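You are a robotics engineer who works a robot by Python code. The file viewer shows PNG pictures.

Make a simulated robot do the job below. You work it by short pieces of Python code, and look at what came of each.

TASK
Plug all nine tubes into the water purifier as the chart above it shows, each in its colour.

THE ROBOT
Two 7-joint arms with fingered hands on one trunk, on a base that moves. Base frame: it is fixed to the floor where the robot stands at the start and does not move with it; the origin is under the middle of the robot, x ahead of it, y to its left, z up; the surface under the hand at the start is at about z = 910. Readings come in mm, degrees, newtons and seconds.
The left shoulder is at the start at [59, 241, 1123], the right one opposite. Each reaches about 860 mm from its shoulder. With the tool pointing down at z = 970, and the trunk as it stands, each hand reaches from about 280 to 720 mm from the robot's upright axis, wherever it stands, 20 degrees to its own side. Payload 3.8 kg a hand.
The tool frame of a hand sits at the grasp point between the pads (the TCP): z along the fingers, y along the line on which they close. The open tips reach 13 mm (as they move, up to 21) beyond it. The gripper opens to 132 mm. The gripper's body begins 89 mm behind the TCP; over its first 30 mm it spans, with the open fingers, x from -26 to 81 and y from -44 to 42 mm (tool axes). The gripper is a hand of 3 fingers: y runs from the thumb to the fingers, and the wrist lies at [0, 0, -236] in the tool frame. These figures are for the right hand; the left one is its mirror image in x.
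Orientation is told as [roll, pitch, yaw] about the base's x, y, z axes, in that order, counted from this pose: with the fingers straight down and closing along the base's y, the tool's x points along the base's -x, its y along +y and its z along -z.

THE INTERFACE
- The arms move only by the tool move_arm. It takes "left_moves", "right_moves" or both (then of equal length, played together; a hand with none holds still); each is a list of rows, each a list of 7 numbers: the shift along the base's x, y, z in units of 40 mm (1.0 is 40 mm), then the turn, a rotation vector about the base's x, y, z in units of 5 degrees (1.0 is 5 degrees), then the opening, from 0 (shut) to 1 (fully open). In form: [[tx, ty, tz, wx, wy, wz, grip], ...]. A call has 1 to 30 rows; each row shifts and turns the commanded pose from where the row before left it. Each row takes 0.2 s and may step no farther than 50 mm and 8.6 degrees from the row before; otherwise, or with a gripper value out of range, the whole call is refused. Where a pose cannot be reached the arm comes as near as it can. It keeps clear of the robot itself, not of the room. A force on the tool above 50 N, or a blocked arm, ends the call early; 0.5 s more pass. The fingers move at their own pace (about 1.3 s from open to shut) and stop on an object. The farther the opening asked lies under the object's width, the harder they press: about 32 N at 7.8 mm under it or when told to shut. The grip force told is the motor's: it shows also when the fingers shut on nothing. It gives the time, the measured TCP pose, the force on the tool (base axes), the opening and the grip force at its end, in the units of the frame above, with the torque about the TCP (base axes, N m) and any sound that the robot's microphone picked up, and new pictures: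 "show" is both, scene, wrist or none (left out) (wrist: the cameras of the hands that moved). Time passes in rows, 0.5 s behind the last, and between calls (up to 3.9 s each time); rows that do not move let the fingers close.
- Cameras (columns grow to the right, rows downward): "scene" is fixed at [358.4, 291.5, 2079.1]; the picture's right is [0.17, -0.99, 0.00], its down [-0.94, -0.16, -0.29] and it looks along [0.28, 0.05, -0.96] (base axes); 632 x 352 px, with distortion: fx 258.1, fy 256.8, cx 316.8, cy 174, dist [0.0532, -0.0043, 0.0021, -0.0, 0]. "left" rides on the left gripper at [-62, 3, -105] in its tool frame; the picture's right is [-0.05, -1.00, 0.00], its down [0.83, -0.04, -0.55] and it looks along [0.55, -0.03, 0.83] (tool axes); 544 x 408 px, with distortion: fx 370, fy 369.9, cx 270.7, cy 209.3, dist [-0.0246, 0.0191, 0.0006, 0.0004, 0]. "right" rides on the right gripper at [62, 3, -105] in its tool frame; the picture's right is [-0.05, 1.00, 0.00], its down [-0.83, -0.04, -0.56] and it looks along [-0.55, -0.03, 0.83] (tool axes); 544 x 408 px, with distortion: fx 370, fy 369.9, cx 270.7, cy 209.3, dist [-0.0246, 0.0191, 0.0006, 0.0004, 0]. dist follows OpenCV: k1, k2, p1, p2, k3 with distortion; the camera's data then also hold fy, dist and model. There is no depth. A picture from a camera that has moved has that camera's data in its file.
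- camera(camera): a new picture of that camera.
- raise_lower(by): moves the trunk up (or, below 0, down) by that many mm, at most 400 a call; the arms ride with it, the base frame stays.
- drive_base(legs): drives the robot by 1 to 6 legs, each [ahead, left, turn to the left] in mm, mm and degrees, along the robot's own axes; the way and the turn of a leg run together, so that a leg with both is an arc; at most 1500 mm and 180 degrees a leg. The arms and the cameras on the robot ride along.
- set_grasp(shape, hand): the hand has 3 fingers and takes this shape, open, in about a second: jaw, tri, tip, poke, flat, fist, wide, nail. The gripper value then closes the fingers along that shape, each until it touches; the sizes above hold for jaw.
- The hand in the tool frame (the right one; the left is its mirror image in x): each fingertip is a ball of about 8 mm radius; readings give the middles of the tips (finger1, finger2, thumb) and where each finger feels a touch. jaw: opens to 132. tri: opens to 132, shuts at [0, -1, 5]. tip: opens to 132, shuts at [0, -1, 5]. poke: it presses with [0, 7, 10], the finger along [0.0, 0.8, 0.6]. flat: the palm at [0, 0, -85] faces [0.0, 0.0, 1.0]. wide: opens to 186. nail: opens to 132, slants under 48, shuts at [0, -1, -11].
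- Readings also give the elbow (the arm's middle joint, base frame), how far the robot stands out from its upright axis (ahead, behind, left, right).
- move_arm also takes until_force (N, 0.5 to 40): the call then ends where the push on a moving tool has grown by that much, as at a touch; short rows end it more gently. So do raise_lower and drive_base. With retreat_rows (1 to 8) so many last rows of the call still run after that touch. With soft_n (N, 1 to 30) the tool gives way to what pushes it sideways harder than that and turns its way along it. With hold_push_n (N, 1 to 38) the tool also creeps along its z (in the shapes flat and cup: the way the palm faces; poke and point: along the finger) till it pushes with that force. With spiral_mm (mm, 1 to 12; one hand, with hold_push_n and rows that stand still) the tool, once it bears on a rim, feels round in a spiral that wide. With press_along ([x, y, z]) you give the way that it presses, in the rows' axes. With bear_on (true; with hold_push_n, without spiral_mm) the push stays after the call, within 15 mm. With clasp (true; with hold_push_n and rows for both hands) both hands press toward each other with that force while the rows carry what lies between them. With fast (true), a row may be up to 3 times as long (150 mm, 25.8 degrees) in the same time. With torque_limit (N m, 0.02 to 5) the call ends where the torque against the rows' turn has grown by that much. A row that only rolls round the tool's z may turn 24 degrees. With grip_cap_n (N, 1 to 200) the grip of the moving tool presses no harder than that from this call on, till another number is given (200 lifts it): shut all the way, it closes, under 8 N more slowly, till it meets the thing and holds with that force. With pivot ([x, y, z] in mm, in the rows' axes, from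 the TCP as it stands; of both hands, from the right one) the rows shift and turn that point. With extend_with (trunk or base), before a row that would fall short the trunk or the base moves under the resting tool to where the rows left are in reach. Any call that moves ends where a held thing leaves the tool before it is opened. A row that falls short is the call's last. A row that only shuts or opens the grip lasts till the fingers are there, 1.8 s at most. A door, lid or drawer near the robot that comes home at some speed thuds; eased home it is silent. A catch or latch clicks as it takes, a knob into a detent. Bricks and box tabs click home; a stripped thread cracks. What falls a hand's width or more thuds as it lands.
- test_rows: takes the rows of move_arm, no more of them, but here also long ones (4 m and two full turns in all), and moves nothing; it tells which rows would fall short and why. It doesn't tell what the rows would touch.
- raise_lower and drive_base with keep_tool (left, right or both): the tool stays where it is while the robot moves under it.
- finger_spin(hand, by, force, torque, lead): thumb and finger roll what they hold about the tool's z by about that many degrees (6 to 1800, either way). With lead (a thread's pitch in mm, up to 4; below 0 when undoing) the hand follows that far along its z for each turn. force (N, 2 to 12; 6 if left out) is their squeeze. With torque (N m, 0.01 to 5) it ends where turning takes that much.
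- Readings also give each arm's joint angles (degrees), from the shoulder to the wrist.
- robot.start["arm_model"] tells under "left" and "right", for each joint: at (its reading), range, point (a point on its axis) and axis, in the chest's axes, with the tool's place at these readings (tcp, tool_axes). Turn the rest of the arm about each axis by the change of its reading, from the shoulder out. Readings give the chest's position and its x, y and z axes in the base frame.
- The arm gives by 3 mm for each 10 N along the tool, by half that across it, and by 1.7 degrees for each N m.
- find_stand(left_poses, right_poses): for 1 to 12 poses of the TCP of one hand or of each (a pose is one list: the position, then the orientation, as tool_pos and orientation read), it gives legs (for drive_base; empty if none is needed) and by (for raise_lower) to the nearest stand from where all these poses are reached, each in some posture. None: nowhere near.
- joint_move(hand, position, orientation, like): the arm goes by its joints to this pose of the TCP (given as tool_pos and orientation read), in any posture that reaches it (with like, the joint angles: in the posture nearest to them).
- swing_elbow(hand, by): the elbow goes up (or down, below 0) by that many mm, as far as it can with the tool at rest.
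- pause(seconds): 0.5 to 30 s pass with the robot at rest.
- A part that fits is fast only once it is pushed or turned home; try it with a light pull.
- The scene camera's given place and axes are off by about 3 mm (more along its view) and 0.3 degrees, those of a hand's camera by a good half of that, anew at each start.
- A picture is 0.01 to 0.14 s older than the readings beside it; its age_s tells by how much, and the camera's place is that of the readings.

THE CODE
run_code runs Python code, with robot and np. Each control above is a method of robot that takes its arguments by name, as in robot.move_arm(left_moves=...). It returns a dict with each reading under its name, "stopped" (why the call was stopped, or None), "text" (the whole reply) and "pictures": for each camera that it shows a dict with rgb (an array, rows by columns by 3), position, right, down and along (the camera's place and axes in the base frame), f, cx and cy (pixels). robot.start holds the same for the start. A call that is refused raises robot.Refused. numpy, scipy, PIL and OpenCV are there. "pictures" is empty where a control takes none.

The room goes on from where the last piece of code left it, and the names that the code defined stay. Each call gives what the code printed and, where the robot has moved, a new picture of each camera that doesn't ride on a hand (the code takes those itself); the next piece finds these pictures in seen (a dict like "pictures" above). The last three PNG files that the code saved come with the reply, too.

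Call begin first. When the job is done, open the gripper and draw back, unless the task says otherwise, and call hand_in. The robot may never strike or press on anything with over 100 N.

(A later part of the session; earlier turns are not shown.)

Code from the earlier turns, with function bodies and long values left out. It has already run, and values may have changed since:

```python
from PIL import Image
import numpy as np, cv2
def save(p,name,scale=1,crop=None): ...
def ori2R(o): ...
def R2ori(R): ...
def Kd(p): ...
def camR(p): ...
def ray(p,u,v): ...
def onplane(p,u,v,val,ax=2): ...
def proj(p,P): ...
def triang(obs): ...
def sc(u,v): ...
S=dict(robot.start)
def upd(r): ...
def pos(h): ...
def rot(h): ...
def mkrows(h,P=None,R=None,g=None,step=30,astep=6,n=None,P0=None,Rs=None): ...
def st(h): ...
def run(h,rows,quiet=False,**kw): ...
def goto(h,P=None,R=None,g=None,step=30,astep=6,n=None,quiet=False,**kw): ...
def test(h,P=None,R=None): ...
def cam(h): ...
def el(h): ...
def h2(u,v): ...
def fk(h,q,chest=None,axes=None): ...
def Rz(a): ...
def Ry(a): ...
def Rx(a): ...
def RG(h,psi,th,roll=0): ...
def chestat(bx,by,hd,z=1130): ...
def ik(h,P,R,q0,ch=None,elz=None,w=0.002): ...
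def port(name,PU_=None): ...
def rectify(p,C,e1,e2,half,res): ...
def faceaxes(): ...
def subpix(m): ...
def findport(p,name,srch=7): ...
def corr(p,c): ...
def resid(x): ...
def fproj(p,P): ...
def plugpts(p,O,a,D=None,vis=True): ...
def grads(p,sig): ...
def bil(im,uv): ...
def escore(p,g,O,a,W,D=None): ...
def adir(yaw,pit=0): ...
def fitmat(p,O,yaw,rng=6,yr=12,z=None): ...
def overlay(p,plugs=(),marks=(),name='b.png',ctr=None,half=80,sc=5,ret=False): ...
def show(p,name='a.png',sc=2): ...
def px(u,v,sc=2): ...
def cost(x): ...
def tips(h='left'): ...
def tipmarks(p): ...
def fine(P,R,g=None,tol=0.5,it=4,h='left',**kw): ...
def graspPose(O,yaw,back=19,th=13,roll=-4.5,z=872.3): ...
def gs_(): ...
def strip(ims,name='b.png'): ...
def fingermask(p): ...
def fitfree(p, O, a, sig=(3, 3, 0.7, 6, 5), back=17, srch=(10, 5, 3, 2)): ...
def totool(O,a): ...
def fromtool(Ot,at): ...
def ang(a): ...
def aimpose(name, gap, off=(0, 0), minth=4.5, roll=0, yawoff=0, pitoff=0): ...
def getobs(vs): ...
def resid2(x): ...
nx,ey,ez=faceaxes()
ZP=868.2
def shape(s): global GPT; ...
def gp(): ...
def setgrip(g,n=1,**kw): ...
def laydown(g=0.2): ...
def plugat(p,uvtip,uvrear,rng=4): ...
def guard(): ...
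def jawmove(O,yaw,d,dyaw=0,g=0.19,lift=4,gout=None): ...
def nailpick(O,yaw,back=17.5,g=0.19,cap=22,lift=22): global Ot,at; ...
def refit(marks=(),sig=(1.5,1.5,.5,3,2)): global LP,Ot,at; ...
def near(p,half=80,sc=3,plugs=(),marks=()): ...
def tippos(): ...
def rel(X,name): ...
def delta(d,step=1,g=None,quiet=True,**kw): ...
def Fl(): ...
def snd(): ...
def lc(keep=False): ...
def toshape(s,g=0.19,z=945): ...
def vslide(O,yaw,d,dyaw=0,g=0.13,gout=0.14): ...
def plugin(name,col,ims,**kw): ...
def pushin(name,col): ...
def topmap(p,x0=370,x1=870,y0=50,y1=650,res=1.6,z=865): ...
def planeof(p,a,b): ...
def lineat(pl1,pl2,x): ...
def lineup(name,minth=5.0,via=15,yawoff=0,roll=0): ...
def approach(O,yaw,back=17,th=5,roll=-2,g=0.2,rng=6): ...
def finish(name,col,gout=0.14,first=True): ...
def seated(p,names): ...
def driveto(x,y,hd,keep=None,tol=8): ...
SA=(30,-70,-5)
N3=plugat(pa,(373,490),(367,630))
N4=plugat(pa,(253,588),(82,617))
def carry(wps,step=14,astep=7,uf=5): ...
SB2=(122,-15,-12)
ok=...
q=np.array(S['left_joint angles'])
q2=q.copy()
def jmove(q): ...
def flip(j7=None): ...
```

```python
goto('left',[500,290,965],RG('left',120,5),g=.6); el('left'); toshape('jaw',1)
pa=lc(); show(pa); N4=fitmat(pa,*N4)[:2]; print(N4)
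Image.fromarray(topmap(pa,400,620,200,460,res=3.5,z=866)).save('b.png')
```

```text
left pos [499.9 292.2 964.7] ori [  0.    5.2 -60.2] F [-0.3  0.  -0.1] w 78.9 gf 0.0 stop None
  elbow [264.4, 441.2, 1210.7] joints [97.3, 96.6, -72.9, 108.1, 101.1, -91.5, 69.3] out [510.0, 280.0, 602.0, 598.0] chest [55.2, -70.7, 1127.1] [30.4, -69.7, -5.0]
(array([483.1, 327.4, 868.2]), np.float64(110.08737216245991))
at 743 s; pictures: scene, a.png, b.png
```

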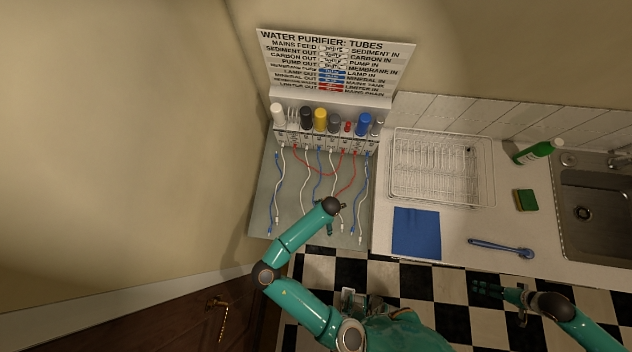

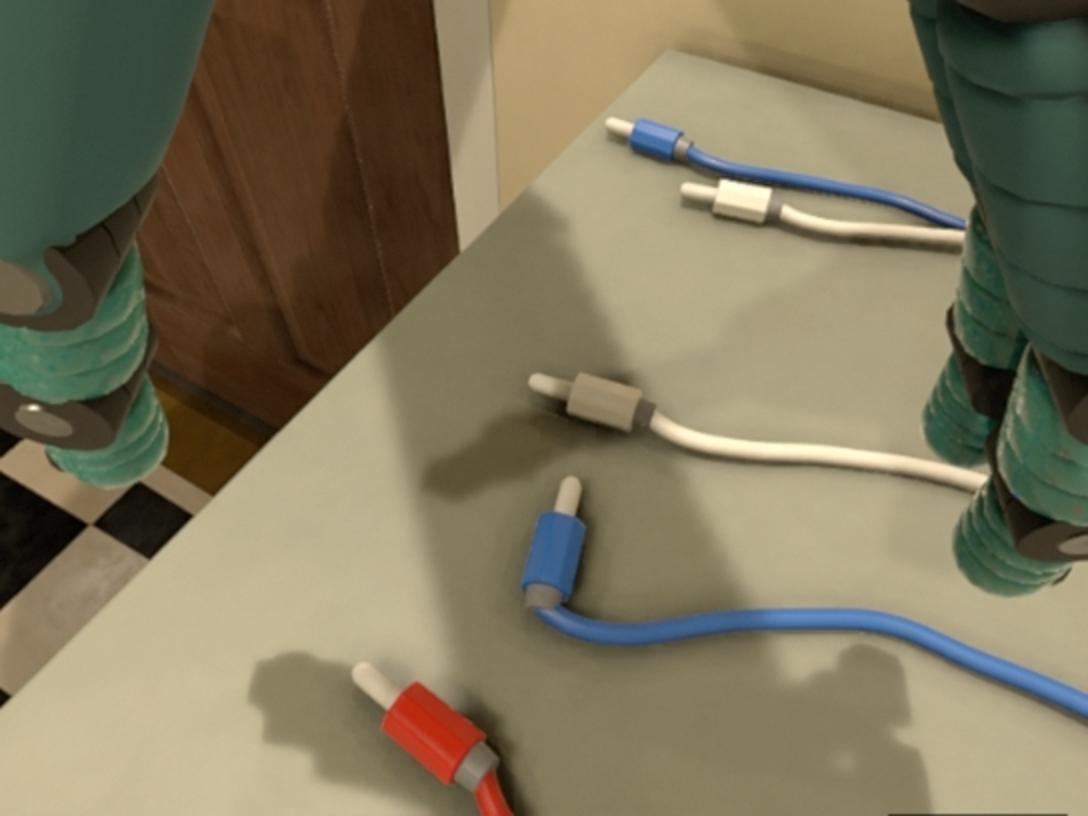

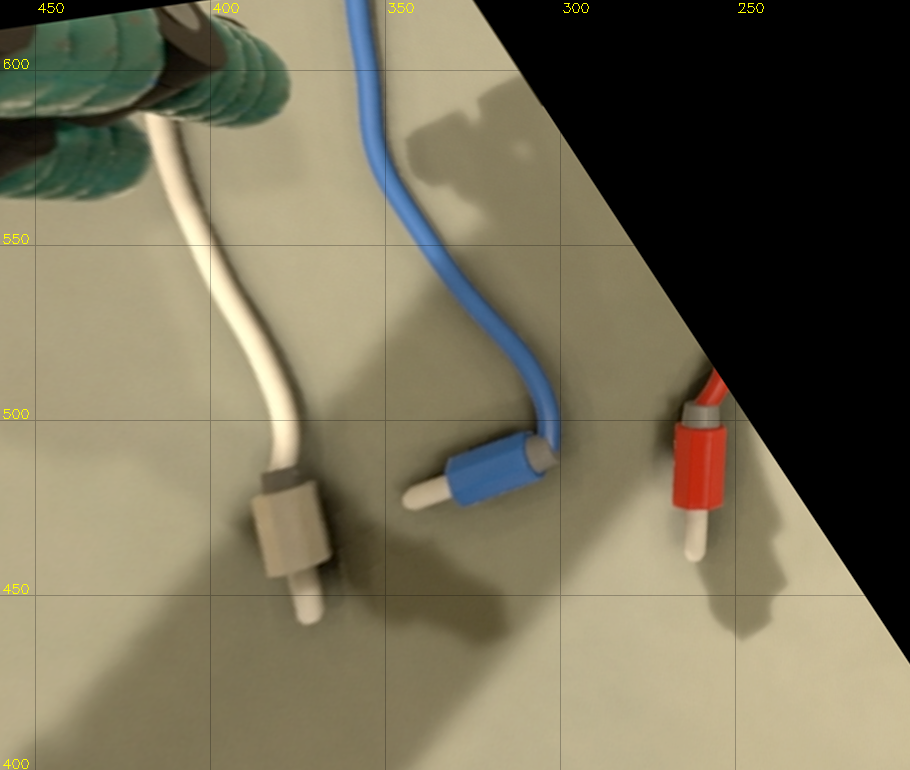

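```python
def vslide(O,yaw,d,dyaw=0,g=0.13,gout=0.14,back=17):
    O,yaw,im=approach(O,yaw,g=g,rng=3,back=back); guard()
    setgrip(0.03,3,grip_cap_n=4,hold_push_n=1.5); im2=near(lc())
    rows=mkrows('left',pos('left')+[d[0],d[1],0],Rz(dyaw)@rot('left'),step=4,astep=3)
    run('left',rows,hold_push_n=1.0,quiet=True); On=gp()+adir(yaw+dyaw)*back; On[2]=ZP
    im3=near(lc()); setgrip(gout,2); delta(ez*12,step=4); delta(ez*35,step=15)
    p=lc(); O,y,s_=fitmat(p,On,yaw+dyaw,rng=4,yr=24); print('now at',O,round(y,1),round(s_,3),'j7',S['left_joint angles'][6])
    return O,y,[im,im2,im3]
setgrip(.18)
goto('left',[490,350,945],RG('left',160,5),quiet=True)
O,y,ims=vslide(*N3,(2,38),dyaw=-8,g=.18,gout=.18); N3=(O,y)
O,y,ims=vslide(*N4,(-8,12),dyaw=62,g=.18,gout=.18,back=10); N4=(O,y); strip(ims)
toshape('nail',.7); pa=lc(); show(pa)
```

```text
fit [460.8 373.  868.2] -167.0 0.219
fit [460.8 372.1 868.2] -166.9 0.228
gp [476.8 376.9 871.3] [0.1, -0.7, 0.4] [None, None, [-5.5, -22.8, 15.2]]
now at [459.4 413.1 868.2] -171.0 0.239 j7 110.9
fit [483.5 327.  868.2] 109.9 0.246
fit [482.9 325.6 868.2] 109.9 0.236
gp [487.3 317.5 873. ] [-1.0, 0.3, 1.3] [[-11.4, 5.7, 7.1], [10.7, 7.3, 6.9], [0.5, -5.9, 6.2]]
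now at [470.  333.7 868.2] 155.3 0.231 j7 115.2
at 784 s; pictures: scene, b.png, a.png
```

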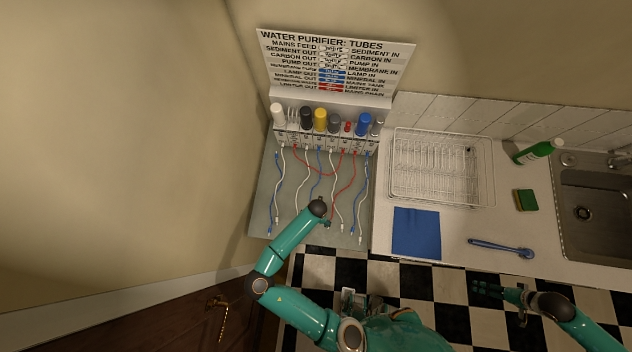

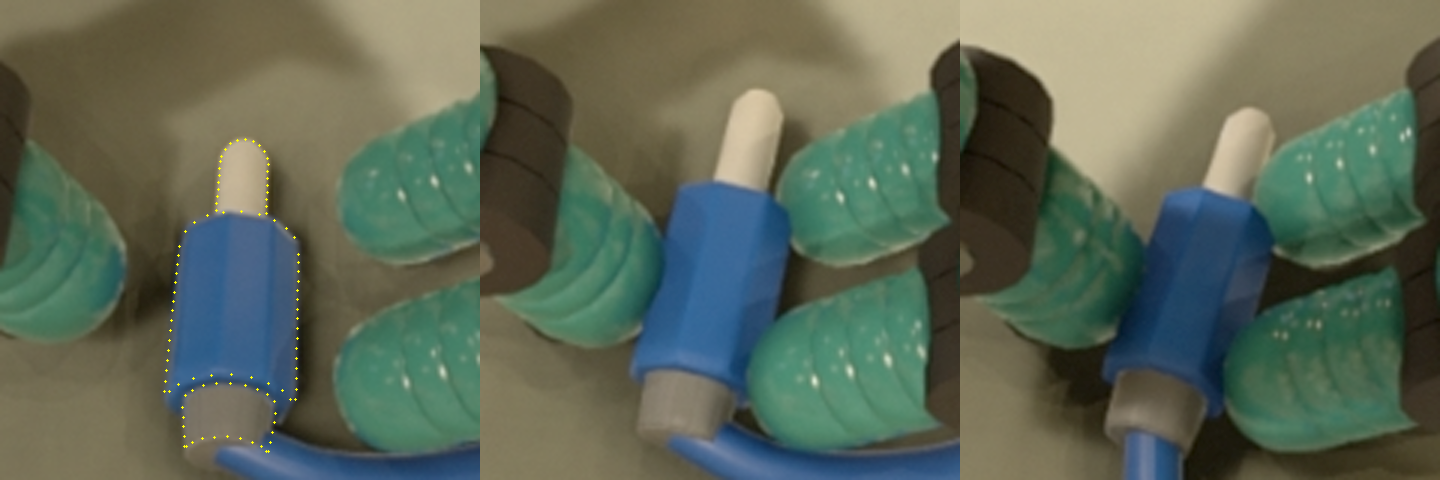

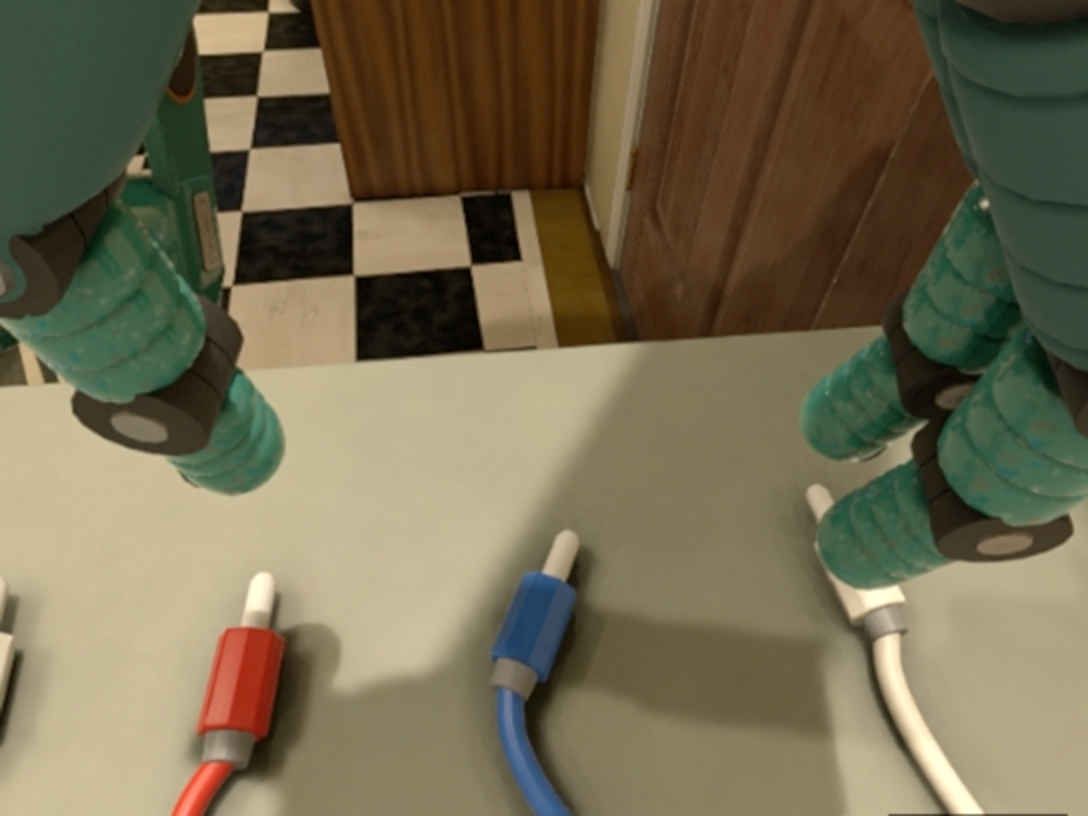

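```python
N4=fitmat(pa,*N4)[:2]; setgrip(.18)
ims=nailpick(*N4,back=17.6,g=.18)
SB=(126,55,-22)
if ims:
    strip(ims)
    ok=carry([(520,345,950,125),(570,400,990,85),(640,430,1000,45)])
    if ok: driveto(*SB2,keep='left'); ok=carry([(730,475,1000,15)])
    if ok: driveto(*SB,keep='left'); st('left'); pa=lc(); show(pa)
```

```text
fit [470.4 332.8 868.2] 155.0 0.231
fit [471.1 331.9 868.2] 155.1 0.232
gp [486.3 325.  869.8] [-0.2, 0.1, 1.0] [None, None, [-2.1, -19.9, -2.9]]
closed [2.1 1.8 0.  1.3 0.6] 60 [18.8 -2.6 -8.7] [99.7 -2.9  7.5]
left pos [486.9 326.4 877.8] ori [  2.1   5.1 -25. ] F [-0.9  0.5  0.3] w 5.9 gf 15.8 stop None
  tips [[-11.1, 8.3, -9.5], [12.7, 10.5, -11.5], [-0.3, -13.9, -11.4]] touch [[-6.7, 4.4, -9.8], [10.6, 4.8, -9.0], [-0.3, -8.3, -10.9]] T [-0.03, 0.0, 0.04]
refit [-0.4 -0.2 -0.1  2.5  0.1] 59 [18.3 -3.1 -8.7] [99.5 -7.2  7.1]
 at [519.1 344.1 950.8] F [0.0, -0.2, 0.6] w 5.8 gf 15.3 j [ 98.3 -89.2  64.1] el [260.3, 447.7, 1196.1]  []
 at [570.4 398.9 987.7] F [0.5, 0.1, -0.1] w 5.8 gf 15.4 j [ 94.7 -93.9  11.3] el [278.6, 433.8, 1195.3]  []
 at [ 640.5  431.6 1001.7] F [-0.2, 0.4, -1.1] w 5.8 gf 15.5 j [ 88.6 -94.4 -42.7] el [328.8, 401.9, 1179.9]  []
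base [120.3, -13.5, -12.0] elbow [335.7, 492.3, 1239.7]
 at [ 729.3  475.8 1000.5] F [-0.4, 0.1, -0.2] w 5.8 gf 15.4 j [ 96.4 -90.6 -70. ] el [412.8, 465.2, 1192.5]  []
base [131.4, 53.1, -22.0] elbow [415.7, 522.4, 1244.0]
left pos [729.1 475.9 989. ] ori [  -0.1    5.  -164.7] F [0.7 0.3 0.5] w 5.8 gf 15.6 stop None
at 818 s; pictures: scene, b.png, a.png
```

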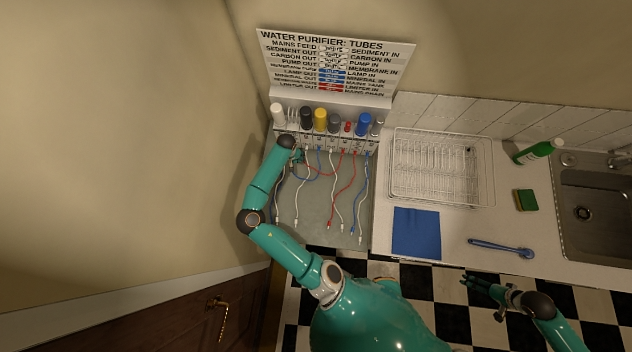

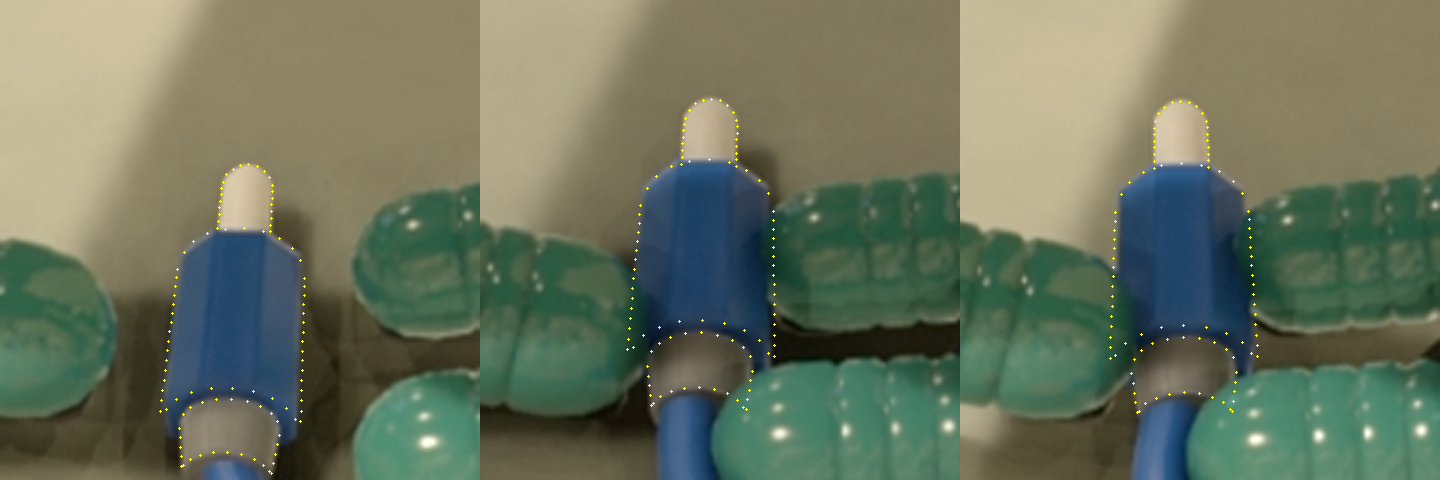

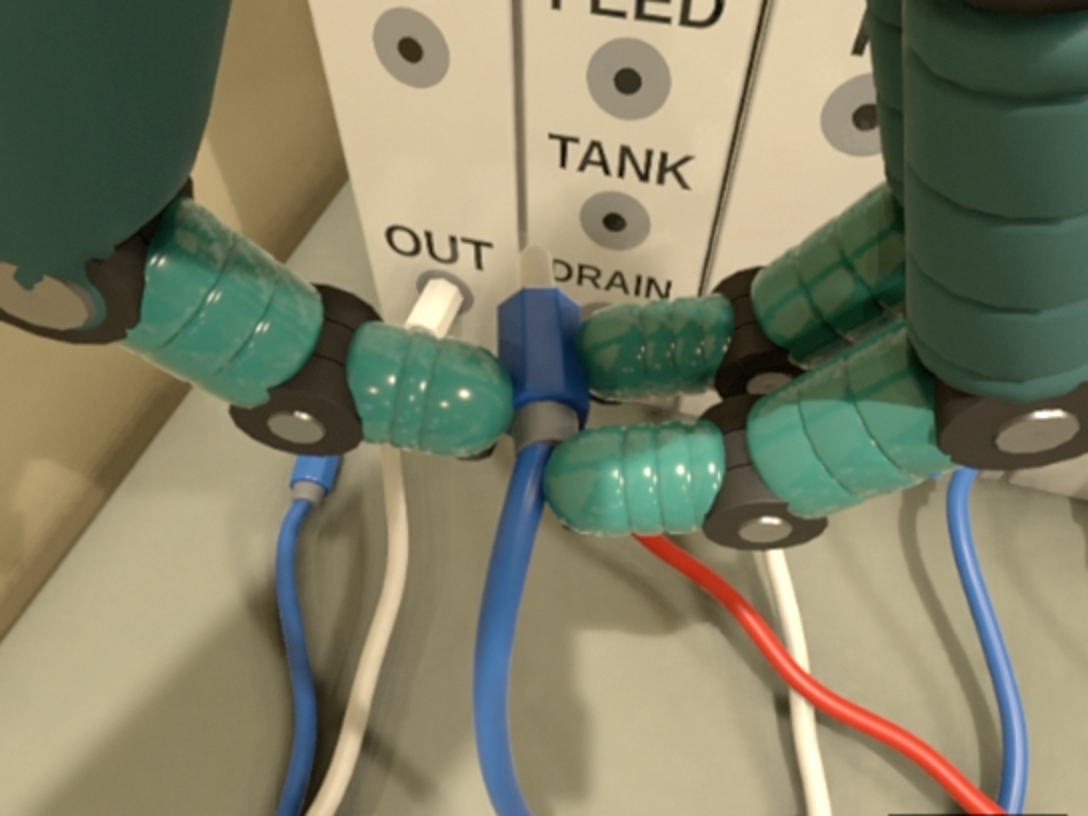

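```python
ok=plugin('1M','blue',[refit()])
if ok: goto('left',[730,440,1030],RG('left',10,5),g=1,quiet=True); setgrip(1); pa=lc(); show(pa); el('left')
```

```text
refit [ 0.3 -0.5 -0.1  1.4 -0.4] 52 [18.6 -3.1 -8.5] [99.2 -9.7  7.8]
refit [ 0.2  0.1 -0.   0.5  0.4] 53 [18.9 -3.4 -8.6] [ 99.2 -10.5   7.1]
refit [ 0.1  0.  -0.   0.2  0. ] 56 [18.9 -3.5 -8.6] [ 99.2 -10.9   7. ]
1M score 0.84 port [0.  0.2 0.4] tip [-9.2 -1.2  0.6] axis [3.  0.9]
refit [ 0.  -0.  -0.   0.   0.1] 57 [19.  -3.5 -8.5] [ 99.2 -10.9   6.8]
1M score 0.83 port [-0.   0.6 -0.5] tip [-8.3  1.   0. ] axis [3. 1.]
 in [6.3 1.  1.1] [-4.4 -1.2 -0.6] 
   [ 7.   1.3 -1.1] [-2.5 -0.1  0.6] 5.0  []
   [9.1 1.2 0.9] [-3.7 -0.8  0.1] 5.0  []
   [10.   0.9  0.7] [-7.1 -0.1  0.1] 5.0  []
   [12.   2.6  0.9] [-10.   -2.2   0.4] 5.0  []
   [13.5  2.1  0.7] [-9.3 -2.3 -0.5] 5.0  []
   [16.   1.2  0.9] [-9.1 -1.8 -1. ] 5.0  ['heard: snap']
 pull [ 5.5 -2.1  0.3] moved -1.3 []
left pos [792.4 490.5 976.5] ori [  0.    5.1 176.8] F [ 0.3 -0.1  0.7] w 18.2 gf 0.1 stop None
OK {'0B': 'white', '1B': 'red', '2B': 'white', '3B': 'blue', '7B': 'blue', '6B': 'red', '4B': 'white', '5B': 'red', '1M': 'blue'}
  elbow [422.6, 517.7, 1235.5] joints [74.5, 113.3, -52.1, 87.3, 106.9, -89.2, -58.8] out [476.0, 280.0, 662.0, 598.0] chest [150.8, 43.4, 1127.0] [131.4, 53.3, -22.0]
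at 839 s; pictures: scene, b.png, a.png
```

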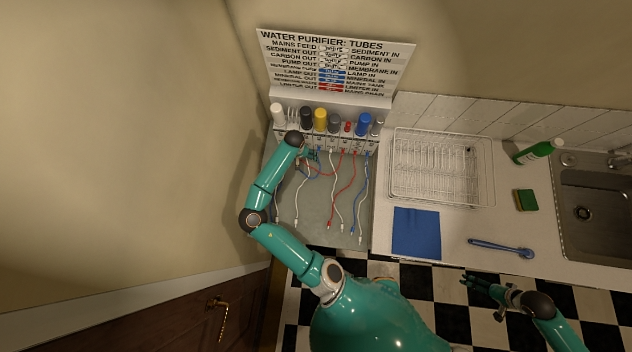

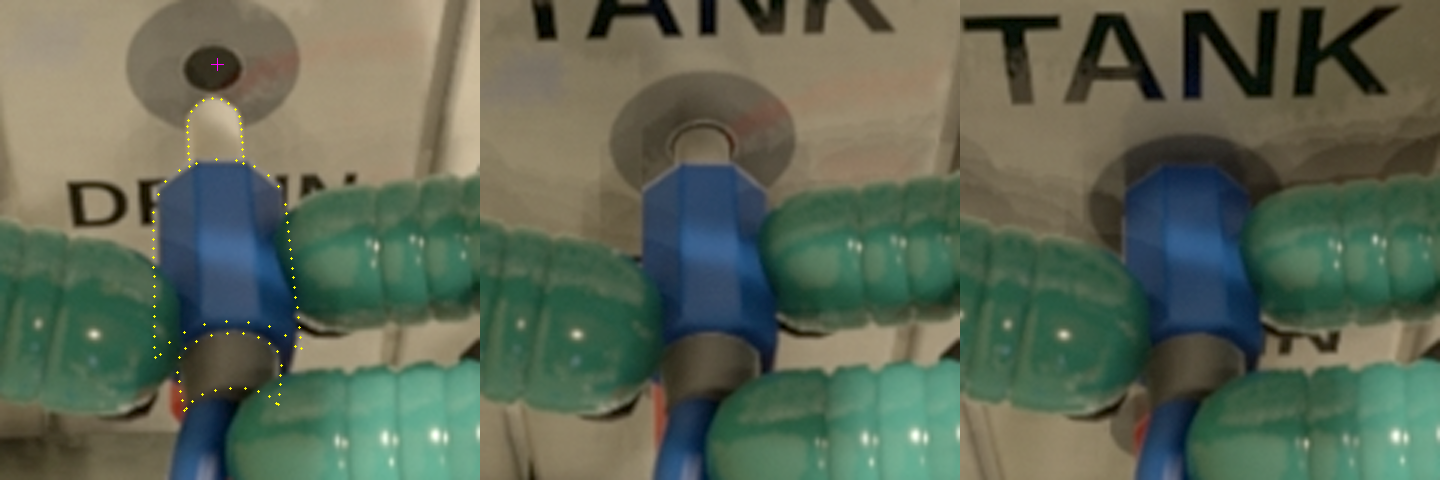

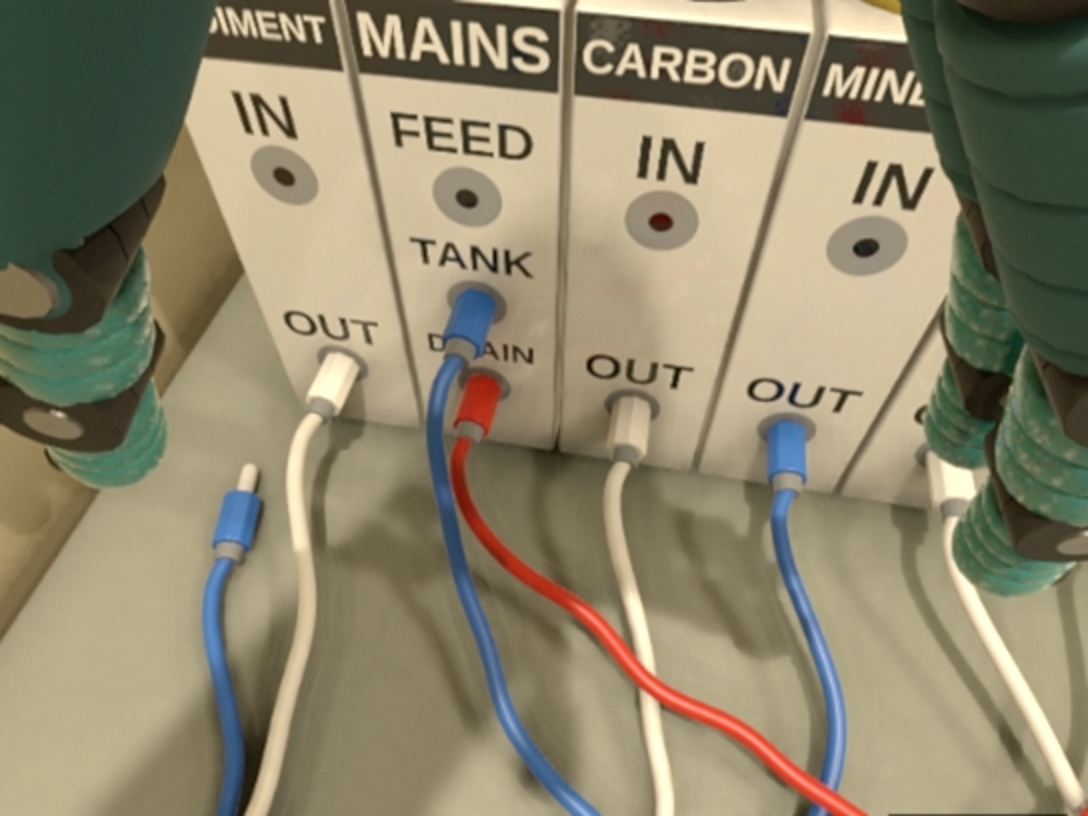

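```python
def toA(psi_path,P):
    goto('left',pos('left')+[0,0,1060-pos('left')[2]],g=.3,quiet=True)
    driveto(*SA)
    P0=pos('left'); n=len(psi_path)
    for i,ps_ in enumerate(psi_path):
        X=P0+(np.array(P)-P0)*(i+1)/n
        if i<n-1: X[2]=max(X[2],1030)
        goto('left',X,RG('left',ps_,5),quiet=True); guard()
    st('left'); el('left')
toA([70,130,183],[500,195,975]); toshape('jaw',1); pa=lc(); show(pa)
Image.fromarray(topmap(pa,380,600,60,360,res=3.3,z=866)).save('b.png')
```

```text
base [26.6, -75.5, -4.2] elbow [173.7, 458.0, 1238.1]
left pos [500.7 194.7 975. ] ori [0.1 4.8 3.1] F [ 0.   1.3 -0.9] w 39.9 gf 0.1 stop None
  elbow [314.8, 409.3, 1163.8] joints [88.5, 82.5, -52.1, 107.6, 102.4, -101.2, 145.7] out [547.0, 280.0, 571.0, 598.0] chest [54.7, -74.4, 1123.8] [26.5, -75.8, -4.2]
at 849 s; pictures: scene, a.png, b.png
```

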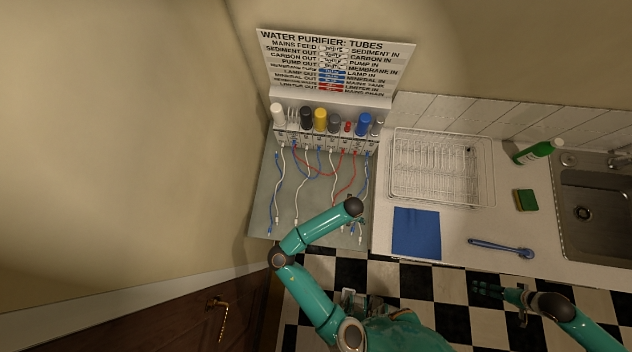

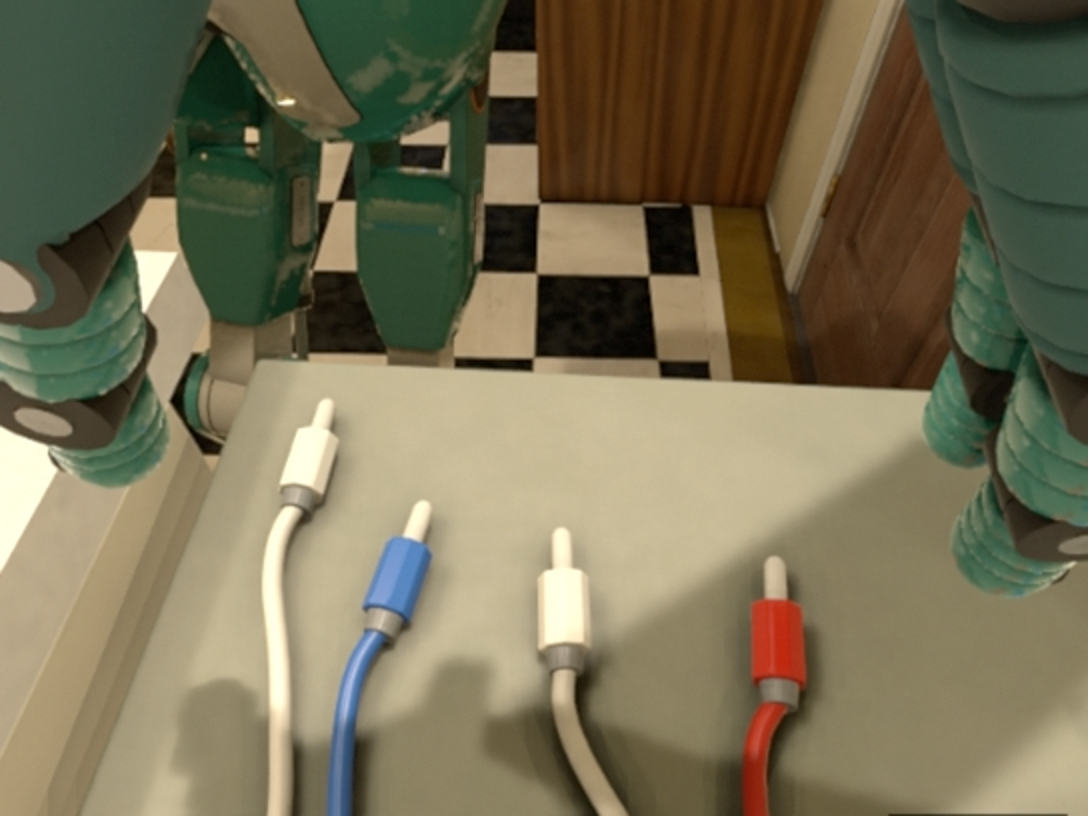

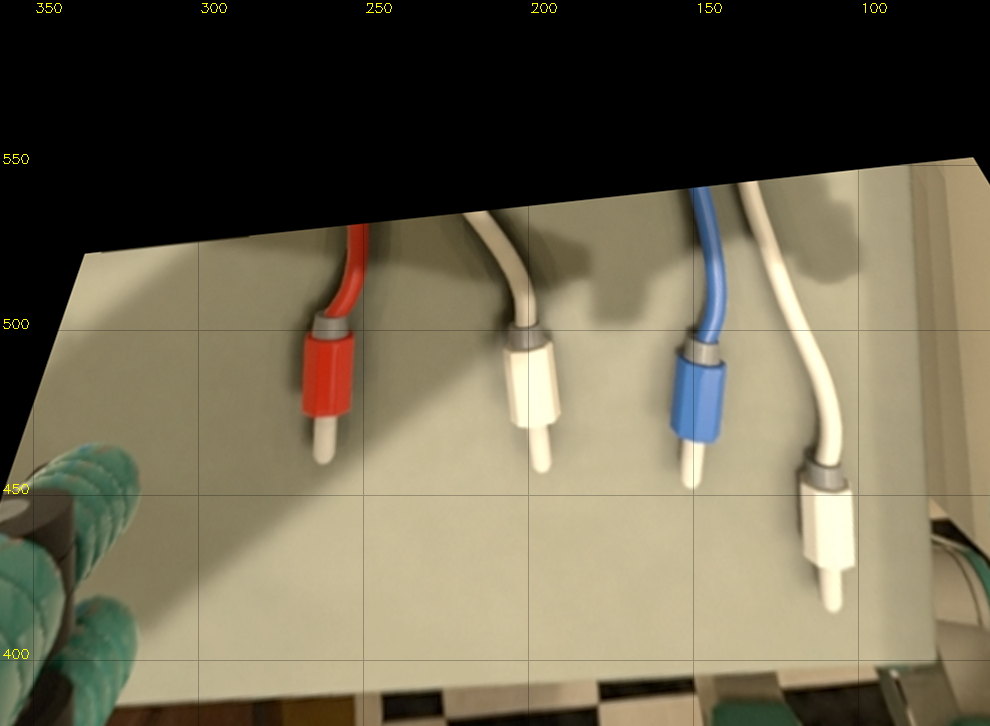

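```python
N5=plugat(pa,(774,556),(780,706)); N6=plugat(pa,(561,527),(567,670)); N7=plugat(pa,(423,501),(380,636)); N8=plugat(pa,(327,399),(296,508))
setgrip(.18)
O,y,ims=vslide(*N5,(3,50),g=.18,gout=.18); N5=(O,y)
O,y,ims=vslide(*N6,(0,45),dyaw=-6,g=.17,gout=.18); N6=(O,y)
O,y,ims=vslide(*N7,(0,27),g=.15,gout=.18); N7=(O,y)
toshape('nail',.7); pa=lc(); show(pa)
```

```text
plug [477.8 260.6 868.2] 177.1 0.233 len 44.7
plug [474.6 197.7 868.2] -172.8 0.205 len 44.4
plug [470.4 150.1 868.2] 174.9 0.212 len 44.8
plug [433.3 109.6 868.2] -177.4 0.212 len 44.3
fit [478.8 261.3 868.2] 177.1 0.219
fit [478.8 261.2 868.2] 177.1 0.217
gp [496.8 260.9 870.5] [0.9, 0.3, 0.0] [None, None, [-4.9, -22.3, 13.9]]
now at [491.4 313.7 868.2] 155.6 0.239 j7 122.1
fit [477.7 199.7 868.2] -172.4 0.211
fit [475.  199.6 868.2] -172.6 0.201
gp [492.3 201.7 870.8] [-0.2, 1.0, 0.4] [[-9.2, 6.1, 6.7], [10.6, 6.8, 7.0], [-0.3, -6.0, 7.0]]
now at [470.  244.6 868.2] -172.4 0.21 j7 137.2
fit [471.6 151.4 868.2] 174.3 0.223
fit [471.2 150.6 868.2] 174.3 0.214
gp [489.2 148.6 870.8] [0.0, -0.4, 0.4] [None, None, [-4.8, -20.4, 15.1]]
now at [472.8 175.4 868.2] 174.6 0.209 j7 143.0
at 900 s; pictures: scene, a.png
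```

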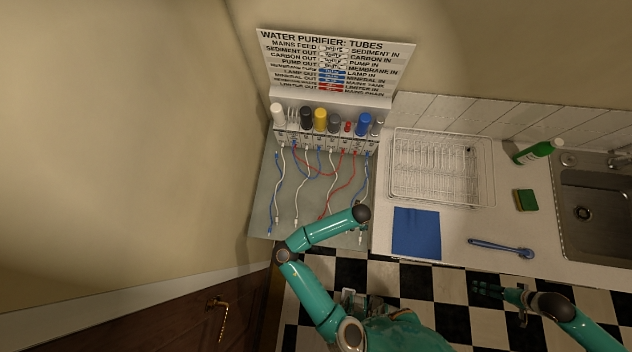

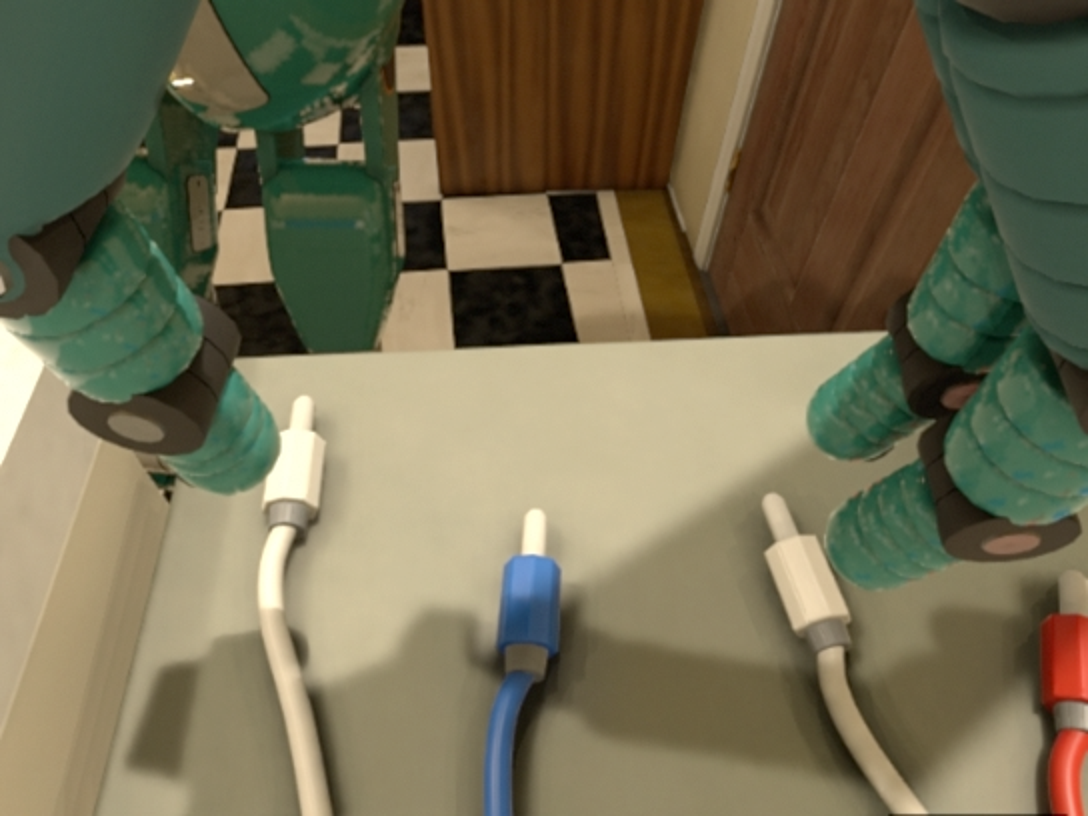

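```python
N7=fitmat(pa,*N7)[:2]; setgrip(.18)
ims=nailpick(*N7,back=17.3,g=.18)
if ims:
    strip(ims)
    ok=carry([(535,195,950,140),(605,270,1000,95),(675,320,1010,50)])
    if ok: driveto(*SB2,keep='left'); ok=carry([(770,362,1000,12)])
    st('left'); pa=lc(); show(pa)
```

```text
fit [473.9 175.  868.2] 174.5 0.211
fit [473.  175.  868.2] 174.4 0.211
gp [491.7 173.7 869.2] [0.2, 0.8, 0.7] [None, None, [-2.0, -19.9, -3.6]]
closed [-0.1  0.8 -0.   7.4 -0.1] 64 [17.6 -3.5 -9.9] [ 98.9 -12.7   8. ]
left pos [491.3 176.1 878.1] ori [ 1.9  4.9 -5.8] F [-0.6  0.6 -0.9] w 7.3 gf 16.1 stop None
  tips [[-12.3, 10.0, -12.2], [11.7, 11.5, -10.8], [0.7, -13.6, -13.0]] touch [[-7.9, 6.5, -11.0], [11.3, 6.3, -9.9], [1.6, -7.0, -12.0]] T [-0.03, -0.02, -0.03]
refit [-0.1 -0.1 -0.1  1.2 -1.2] 58 [17.5 -3.8 -9.4] [ 98.4 -14.8  10.1]
 at [535.7 194.3 950.1] F [0.4, 0.0, 0.0] w 7.2 gf 15.3 j [  92.8 -103.2  101.1] el [341.7, 392.5, 1130.0]  []
 at [603.6 269.2 997.9] F [-0.3, 0.7, -0.5] w 7.5 gf 15.5 j [  86.7 -106.9   37. ] el [345.0, 385.6, 1150.2]  []
 at [ 674.9  320.7 1009.6] F [0.3, -0.6, 0.1] w 7.5 gf 15.5 j [  80.4 -102.6  -26.6] el [377.6, 348.9, 1161.6]  []
base [120.2, -11.8, -12.3] elbow [413.0, 472.0, 1187.5]
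 at [770.4 362.  998.4] F [-0.1, 0.3, 0.2] w 7.4 gf 15.5 j [ 87.  -98.6 -57.5] el [472.7, 434.1, 1158.8]  []
left pos [771.5 361.4 987.1] ori [  -0.1    4.9 -168. ] F [-0.1  0.3  0.2] w 7.4 gf 15.5 stop None
at 933 s; pictures: scene, b.png, a.png
```

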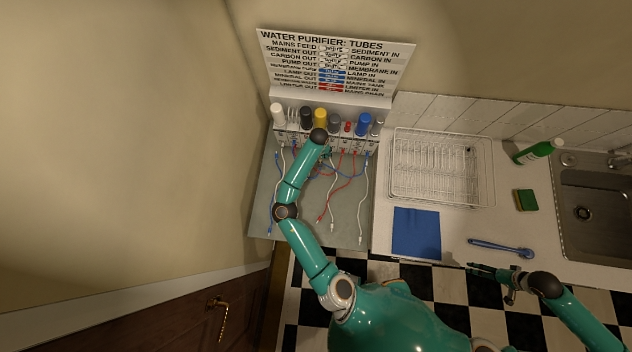

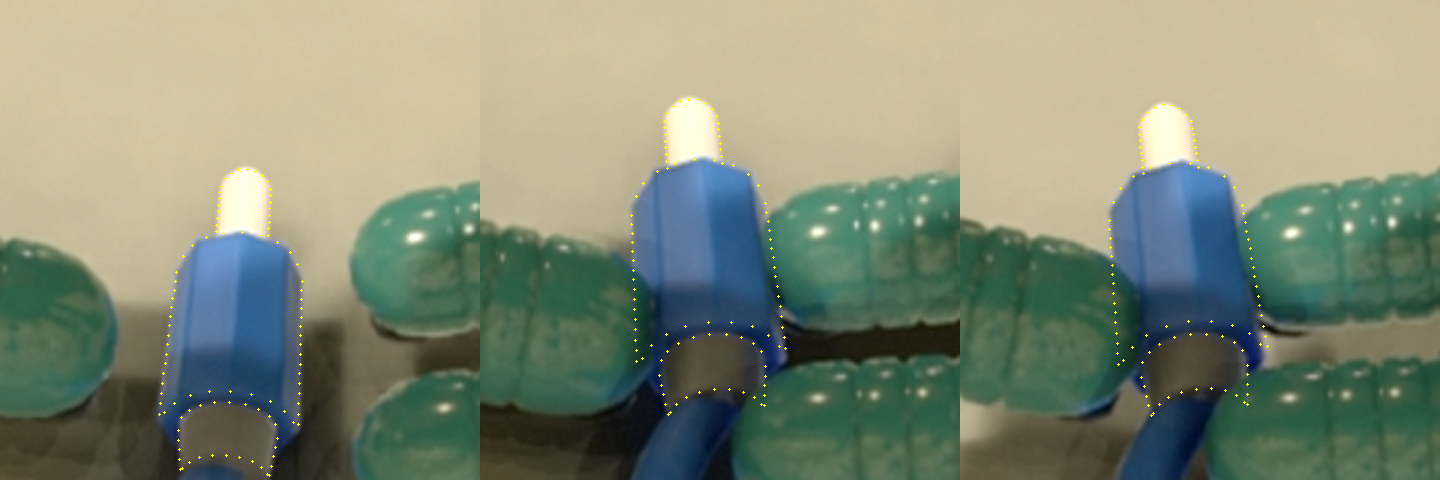

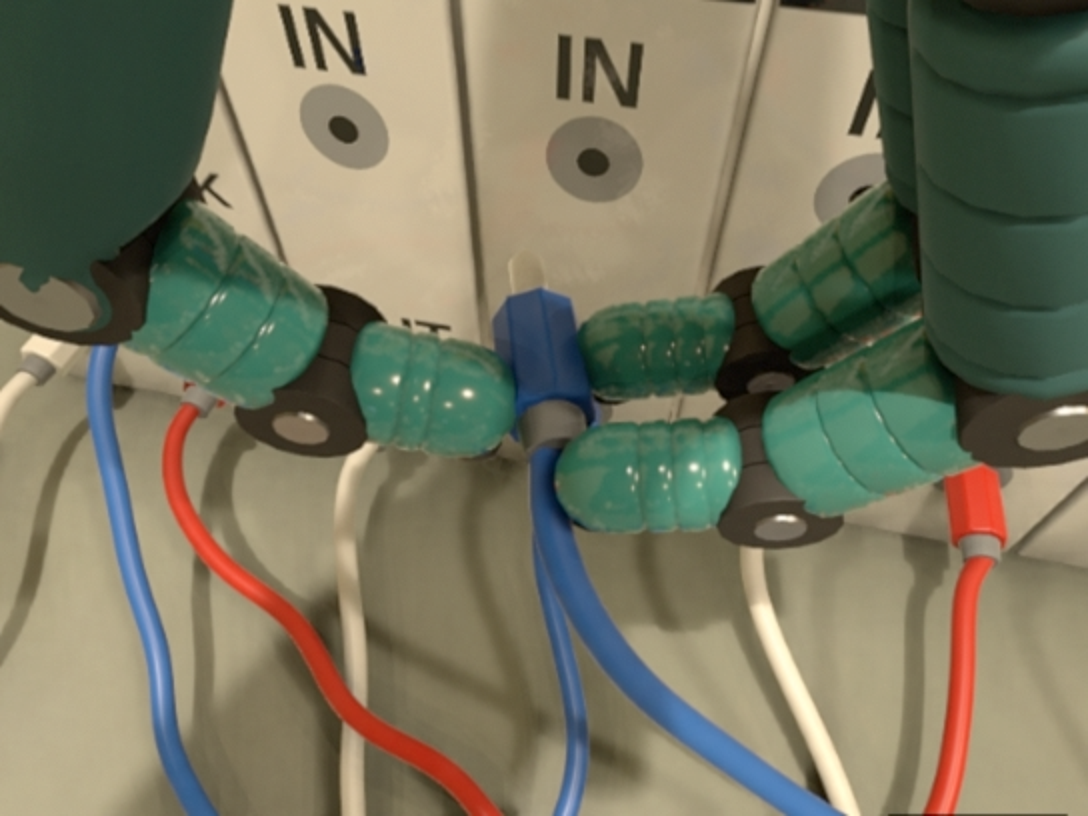

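```python
ok=plugin('3T','blue',[refit(sig=(2,2,.5,4,2))])
if ok: goto('left',[720,300,1070],RG('left',0,5),g=1,quiet=True); setgrip(1); pa=lc(); show(pa); el('left')
```

```text
refit [-0.1 -0.6 -0.1  2.9 -0.9] 49 [17.3 -4.  -9.1] [ 97.4 -19.7  11.5]
refit [ 0.2  0.1 -0.  -0.8  0.8] 50 [17.6 -3.9 -9.3] [ 97.8 -18.4  10.1]
refit [ 0.   0.  -0.1 -0.   0.4] 52 [17.6 -3.9 -9.3] [ 97.9 -18.3   9.4]
3T score 0.78 port [-0.   0.  -0.1] tip [-10.   -0.9   1.3] axis [2.7 0.2]
refit [ 0.1  0.1 -0.1 -0.3 -0.1] 52 [17.7 -3.9 -9.2] [ 97.9 -17.8   9.6]
3T score 0.77 port [-0.  -0.4 -1.1] tip [-10.    0.4   0.7] axis [2.4 0.1]
refit [ 0.1  0.  -0.1 -0.  -0. ] 53 [17.8 -4.  -9.2] [ 97.9 -17.7   9.7]
3T score 0.79 port [ 0.   0.1 -0.9] tip [-9.6  0.5 -0.6] axis [2.5 0.1]
 in [ 6.9  0.4 -0.3] [-3.4 -0.4 -0.6] 
   [8.2 0.4 0.6] [-2.7 -0.8 -0.4] 6.3  []
   [ 9.2  0.9 -1.3] [-5.9 -0.7  0.4] 6.3  []
   [10.3  0.9 -0.2] [-10.7  -1.    0.3] 6.3  []
   [10.8  1.2 -0.1] [-11.5  -1.6   0. ] 6.3  []
   [14.4  0.7  0.6] [-8.6 -0.9 -0.6] 6.3  ['heard: snap']
 pull [ 5.7 -1.7 -0.3] moved -0.4 []
left pos [ 798.   369.2 1021.1] ori [  0.1   5.8 172.2] F [-0.2  0.6  0.2] w 20.0 gf 0.1 stop None
OK {'0B': 'white', '1B': 'red', '2B': 'white', '3B': 'blue', '7B': 'blue', '6B': 'red', '4B': 'white', '5B': 'red', '1M': 'blue', '3T': 'blue'}
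  elbow [461.1, 438.5, 1187.9] joints [89.5, 84.9, -42.6, 84.5, 92.2, -108.6, -55.1] out [554.0, 280.0, 573.0, 599.0] chest [145.3, -15.3, 1131.5] [120.3, -11.7, -12.3]
at 953 s; pictures: scene, b.png, a.png
```

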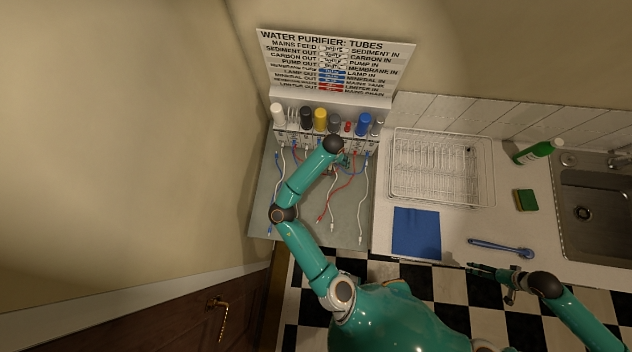

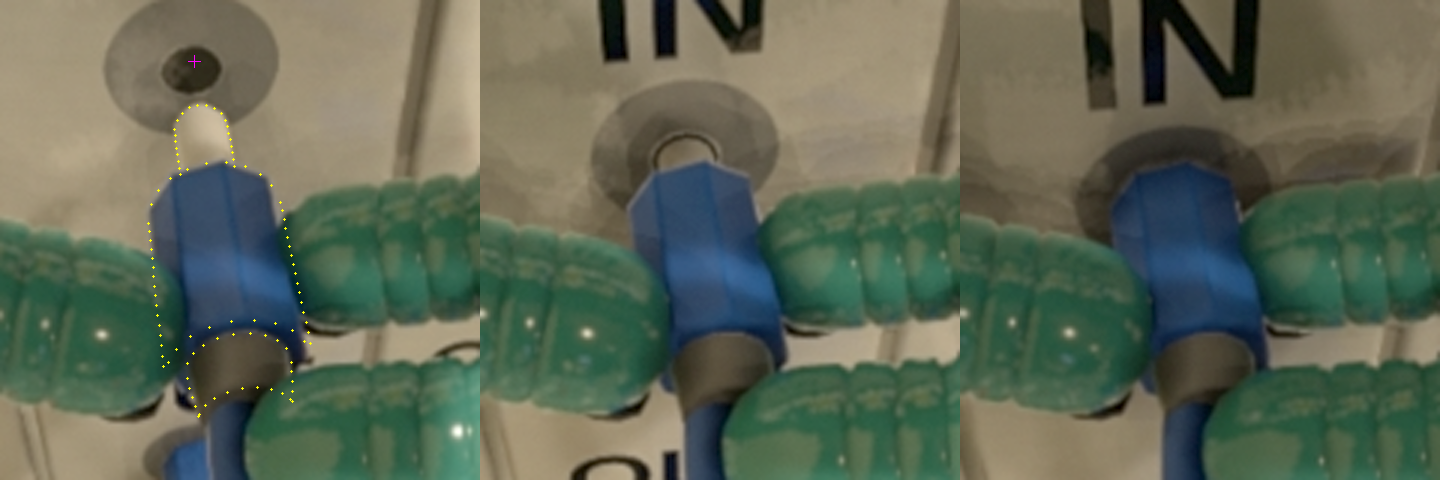

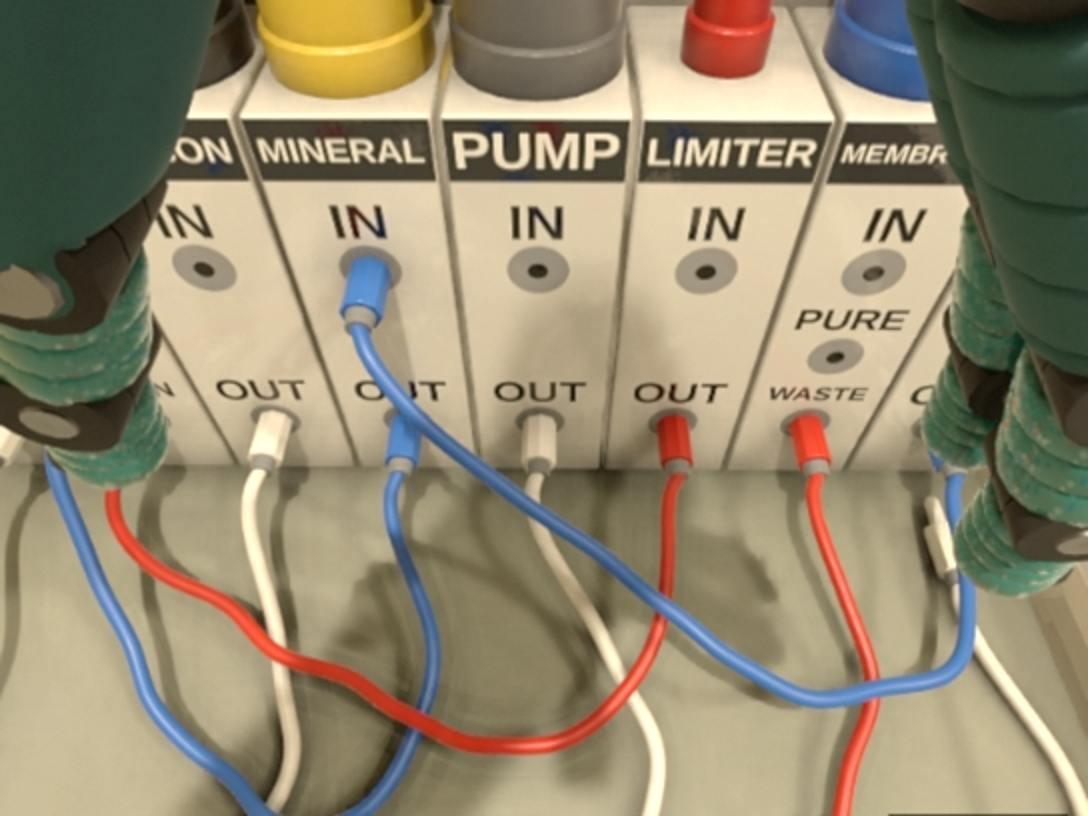

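```python
toA([45,90],[500,200,1150]); flip(-10); st('left')
goto('left',[470,70,1120],RG('left',-150,5),quiet=True)
Image.fromarray(topmap(cam('scene'))).save('b.png')
goto('left',[500,300,1040],RG('left',-170,5),quiet=True)
goto('left',[500,445,975],RG('left',-175,5),g=1); setgrip(1); el('left'); pa=lc(); show(pa)
```

```text
base [30.6, -73.3, -4.5] elbow [311.4, 420.8, 1182.9]
left pos [ 499.3  200.7 1149.9] ori [  0.1   5.  -90.1] F [-0.7  0.2 -0.5] w 39.8 gf 0.2 stop None
  elbow [311.8, 383.2, 1275.7] joints [127.1, 83.8, -74.3, 99.2, 113.0, -112.7, 51.9] out [518.0, 280.0, 546.0, 598.0] chest [56.5, -70.1, 1131.1] [30.5, -73.5, -4.5]
None [127.1  83.7 -73.   98.8  59.6 -45.8  32.3] [ 724.3  112.9 1354.8]
None [133.4  84.7 -84.2 100.   -7.   43.8   3. ] [ 513.7  -51.5 1329.4]
None [128.3  83.7 -74.3  98.4 -66.8 113.6 -10.2] [ 500.   200.  1152.6]
left pos [ 500.   200.  1152.6] ori [ 4.3 -2.6 27.9] F [ 0.8 -0.2 -0.2] w 39.8 gf 0.0 stop None
left pos [499.  444.  974.6] ori [-0.3  5.1  4.9] F [0.8 0.4 0.2] w 131.7 gf 0.0 stop None
  elbow [221.6, 456.3, 1221.8] joints [96.2, 104.3, -80.4, 85.2, -72.9, 91.2, -77.5] out [519.0, 280.0, 635.0, 598.0] chest [56.4, -70.9, 1131.1] [30.5, -73.4, -4.5]
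at 973 s; pictures: scene, b.png, a.png
```

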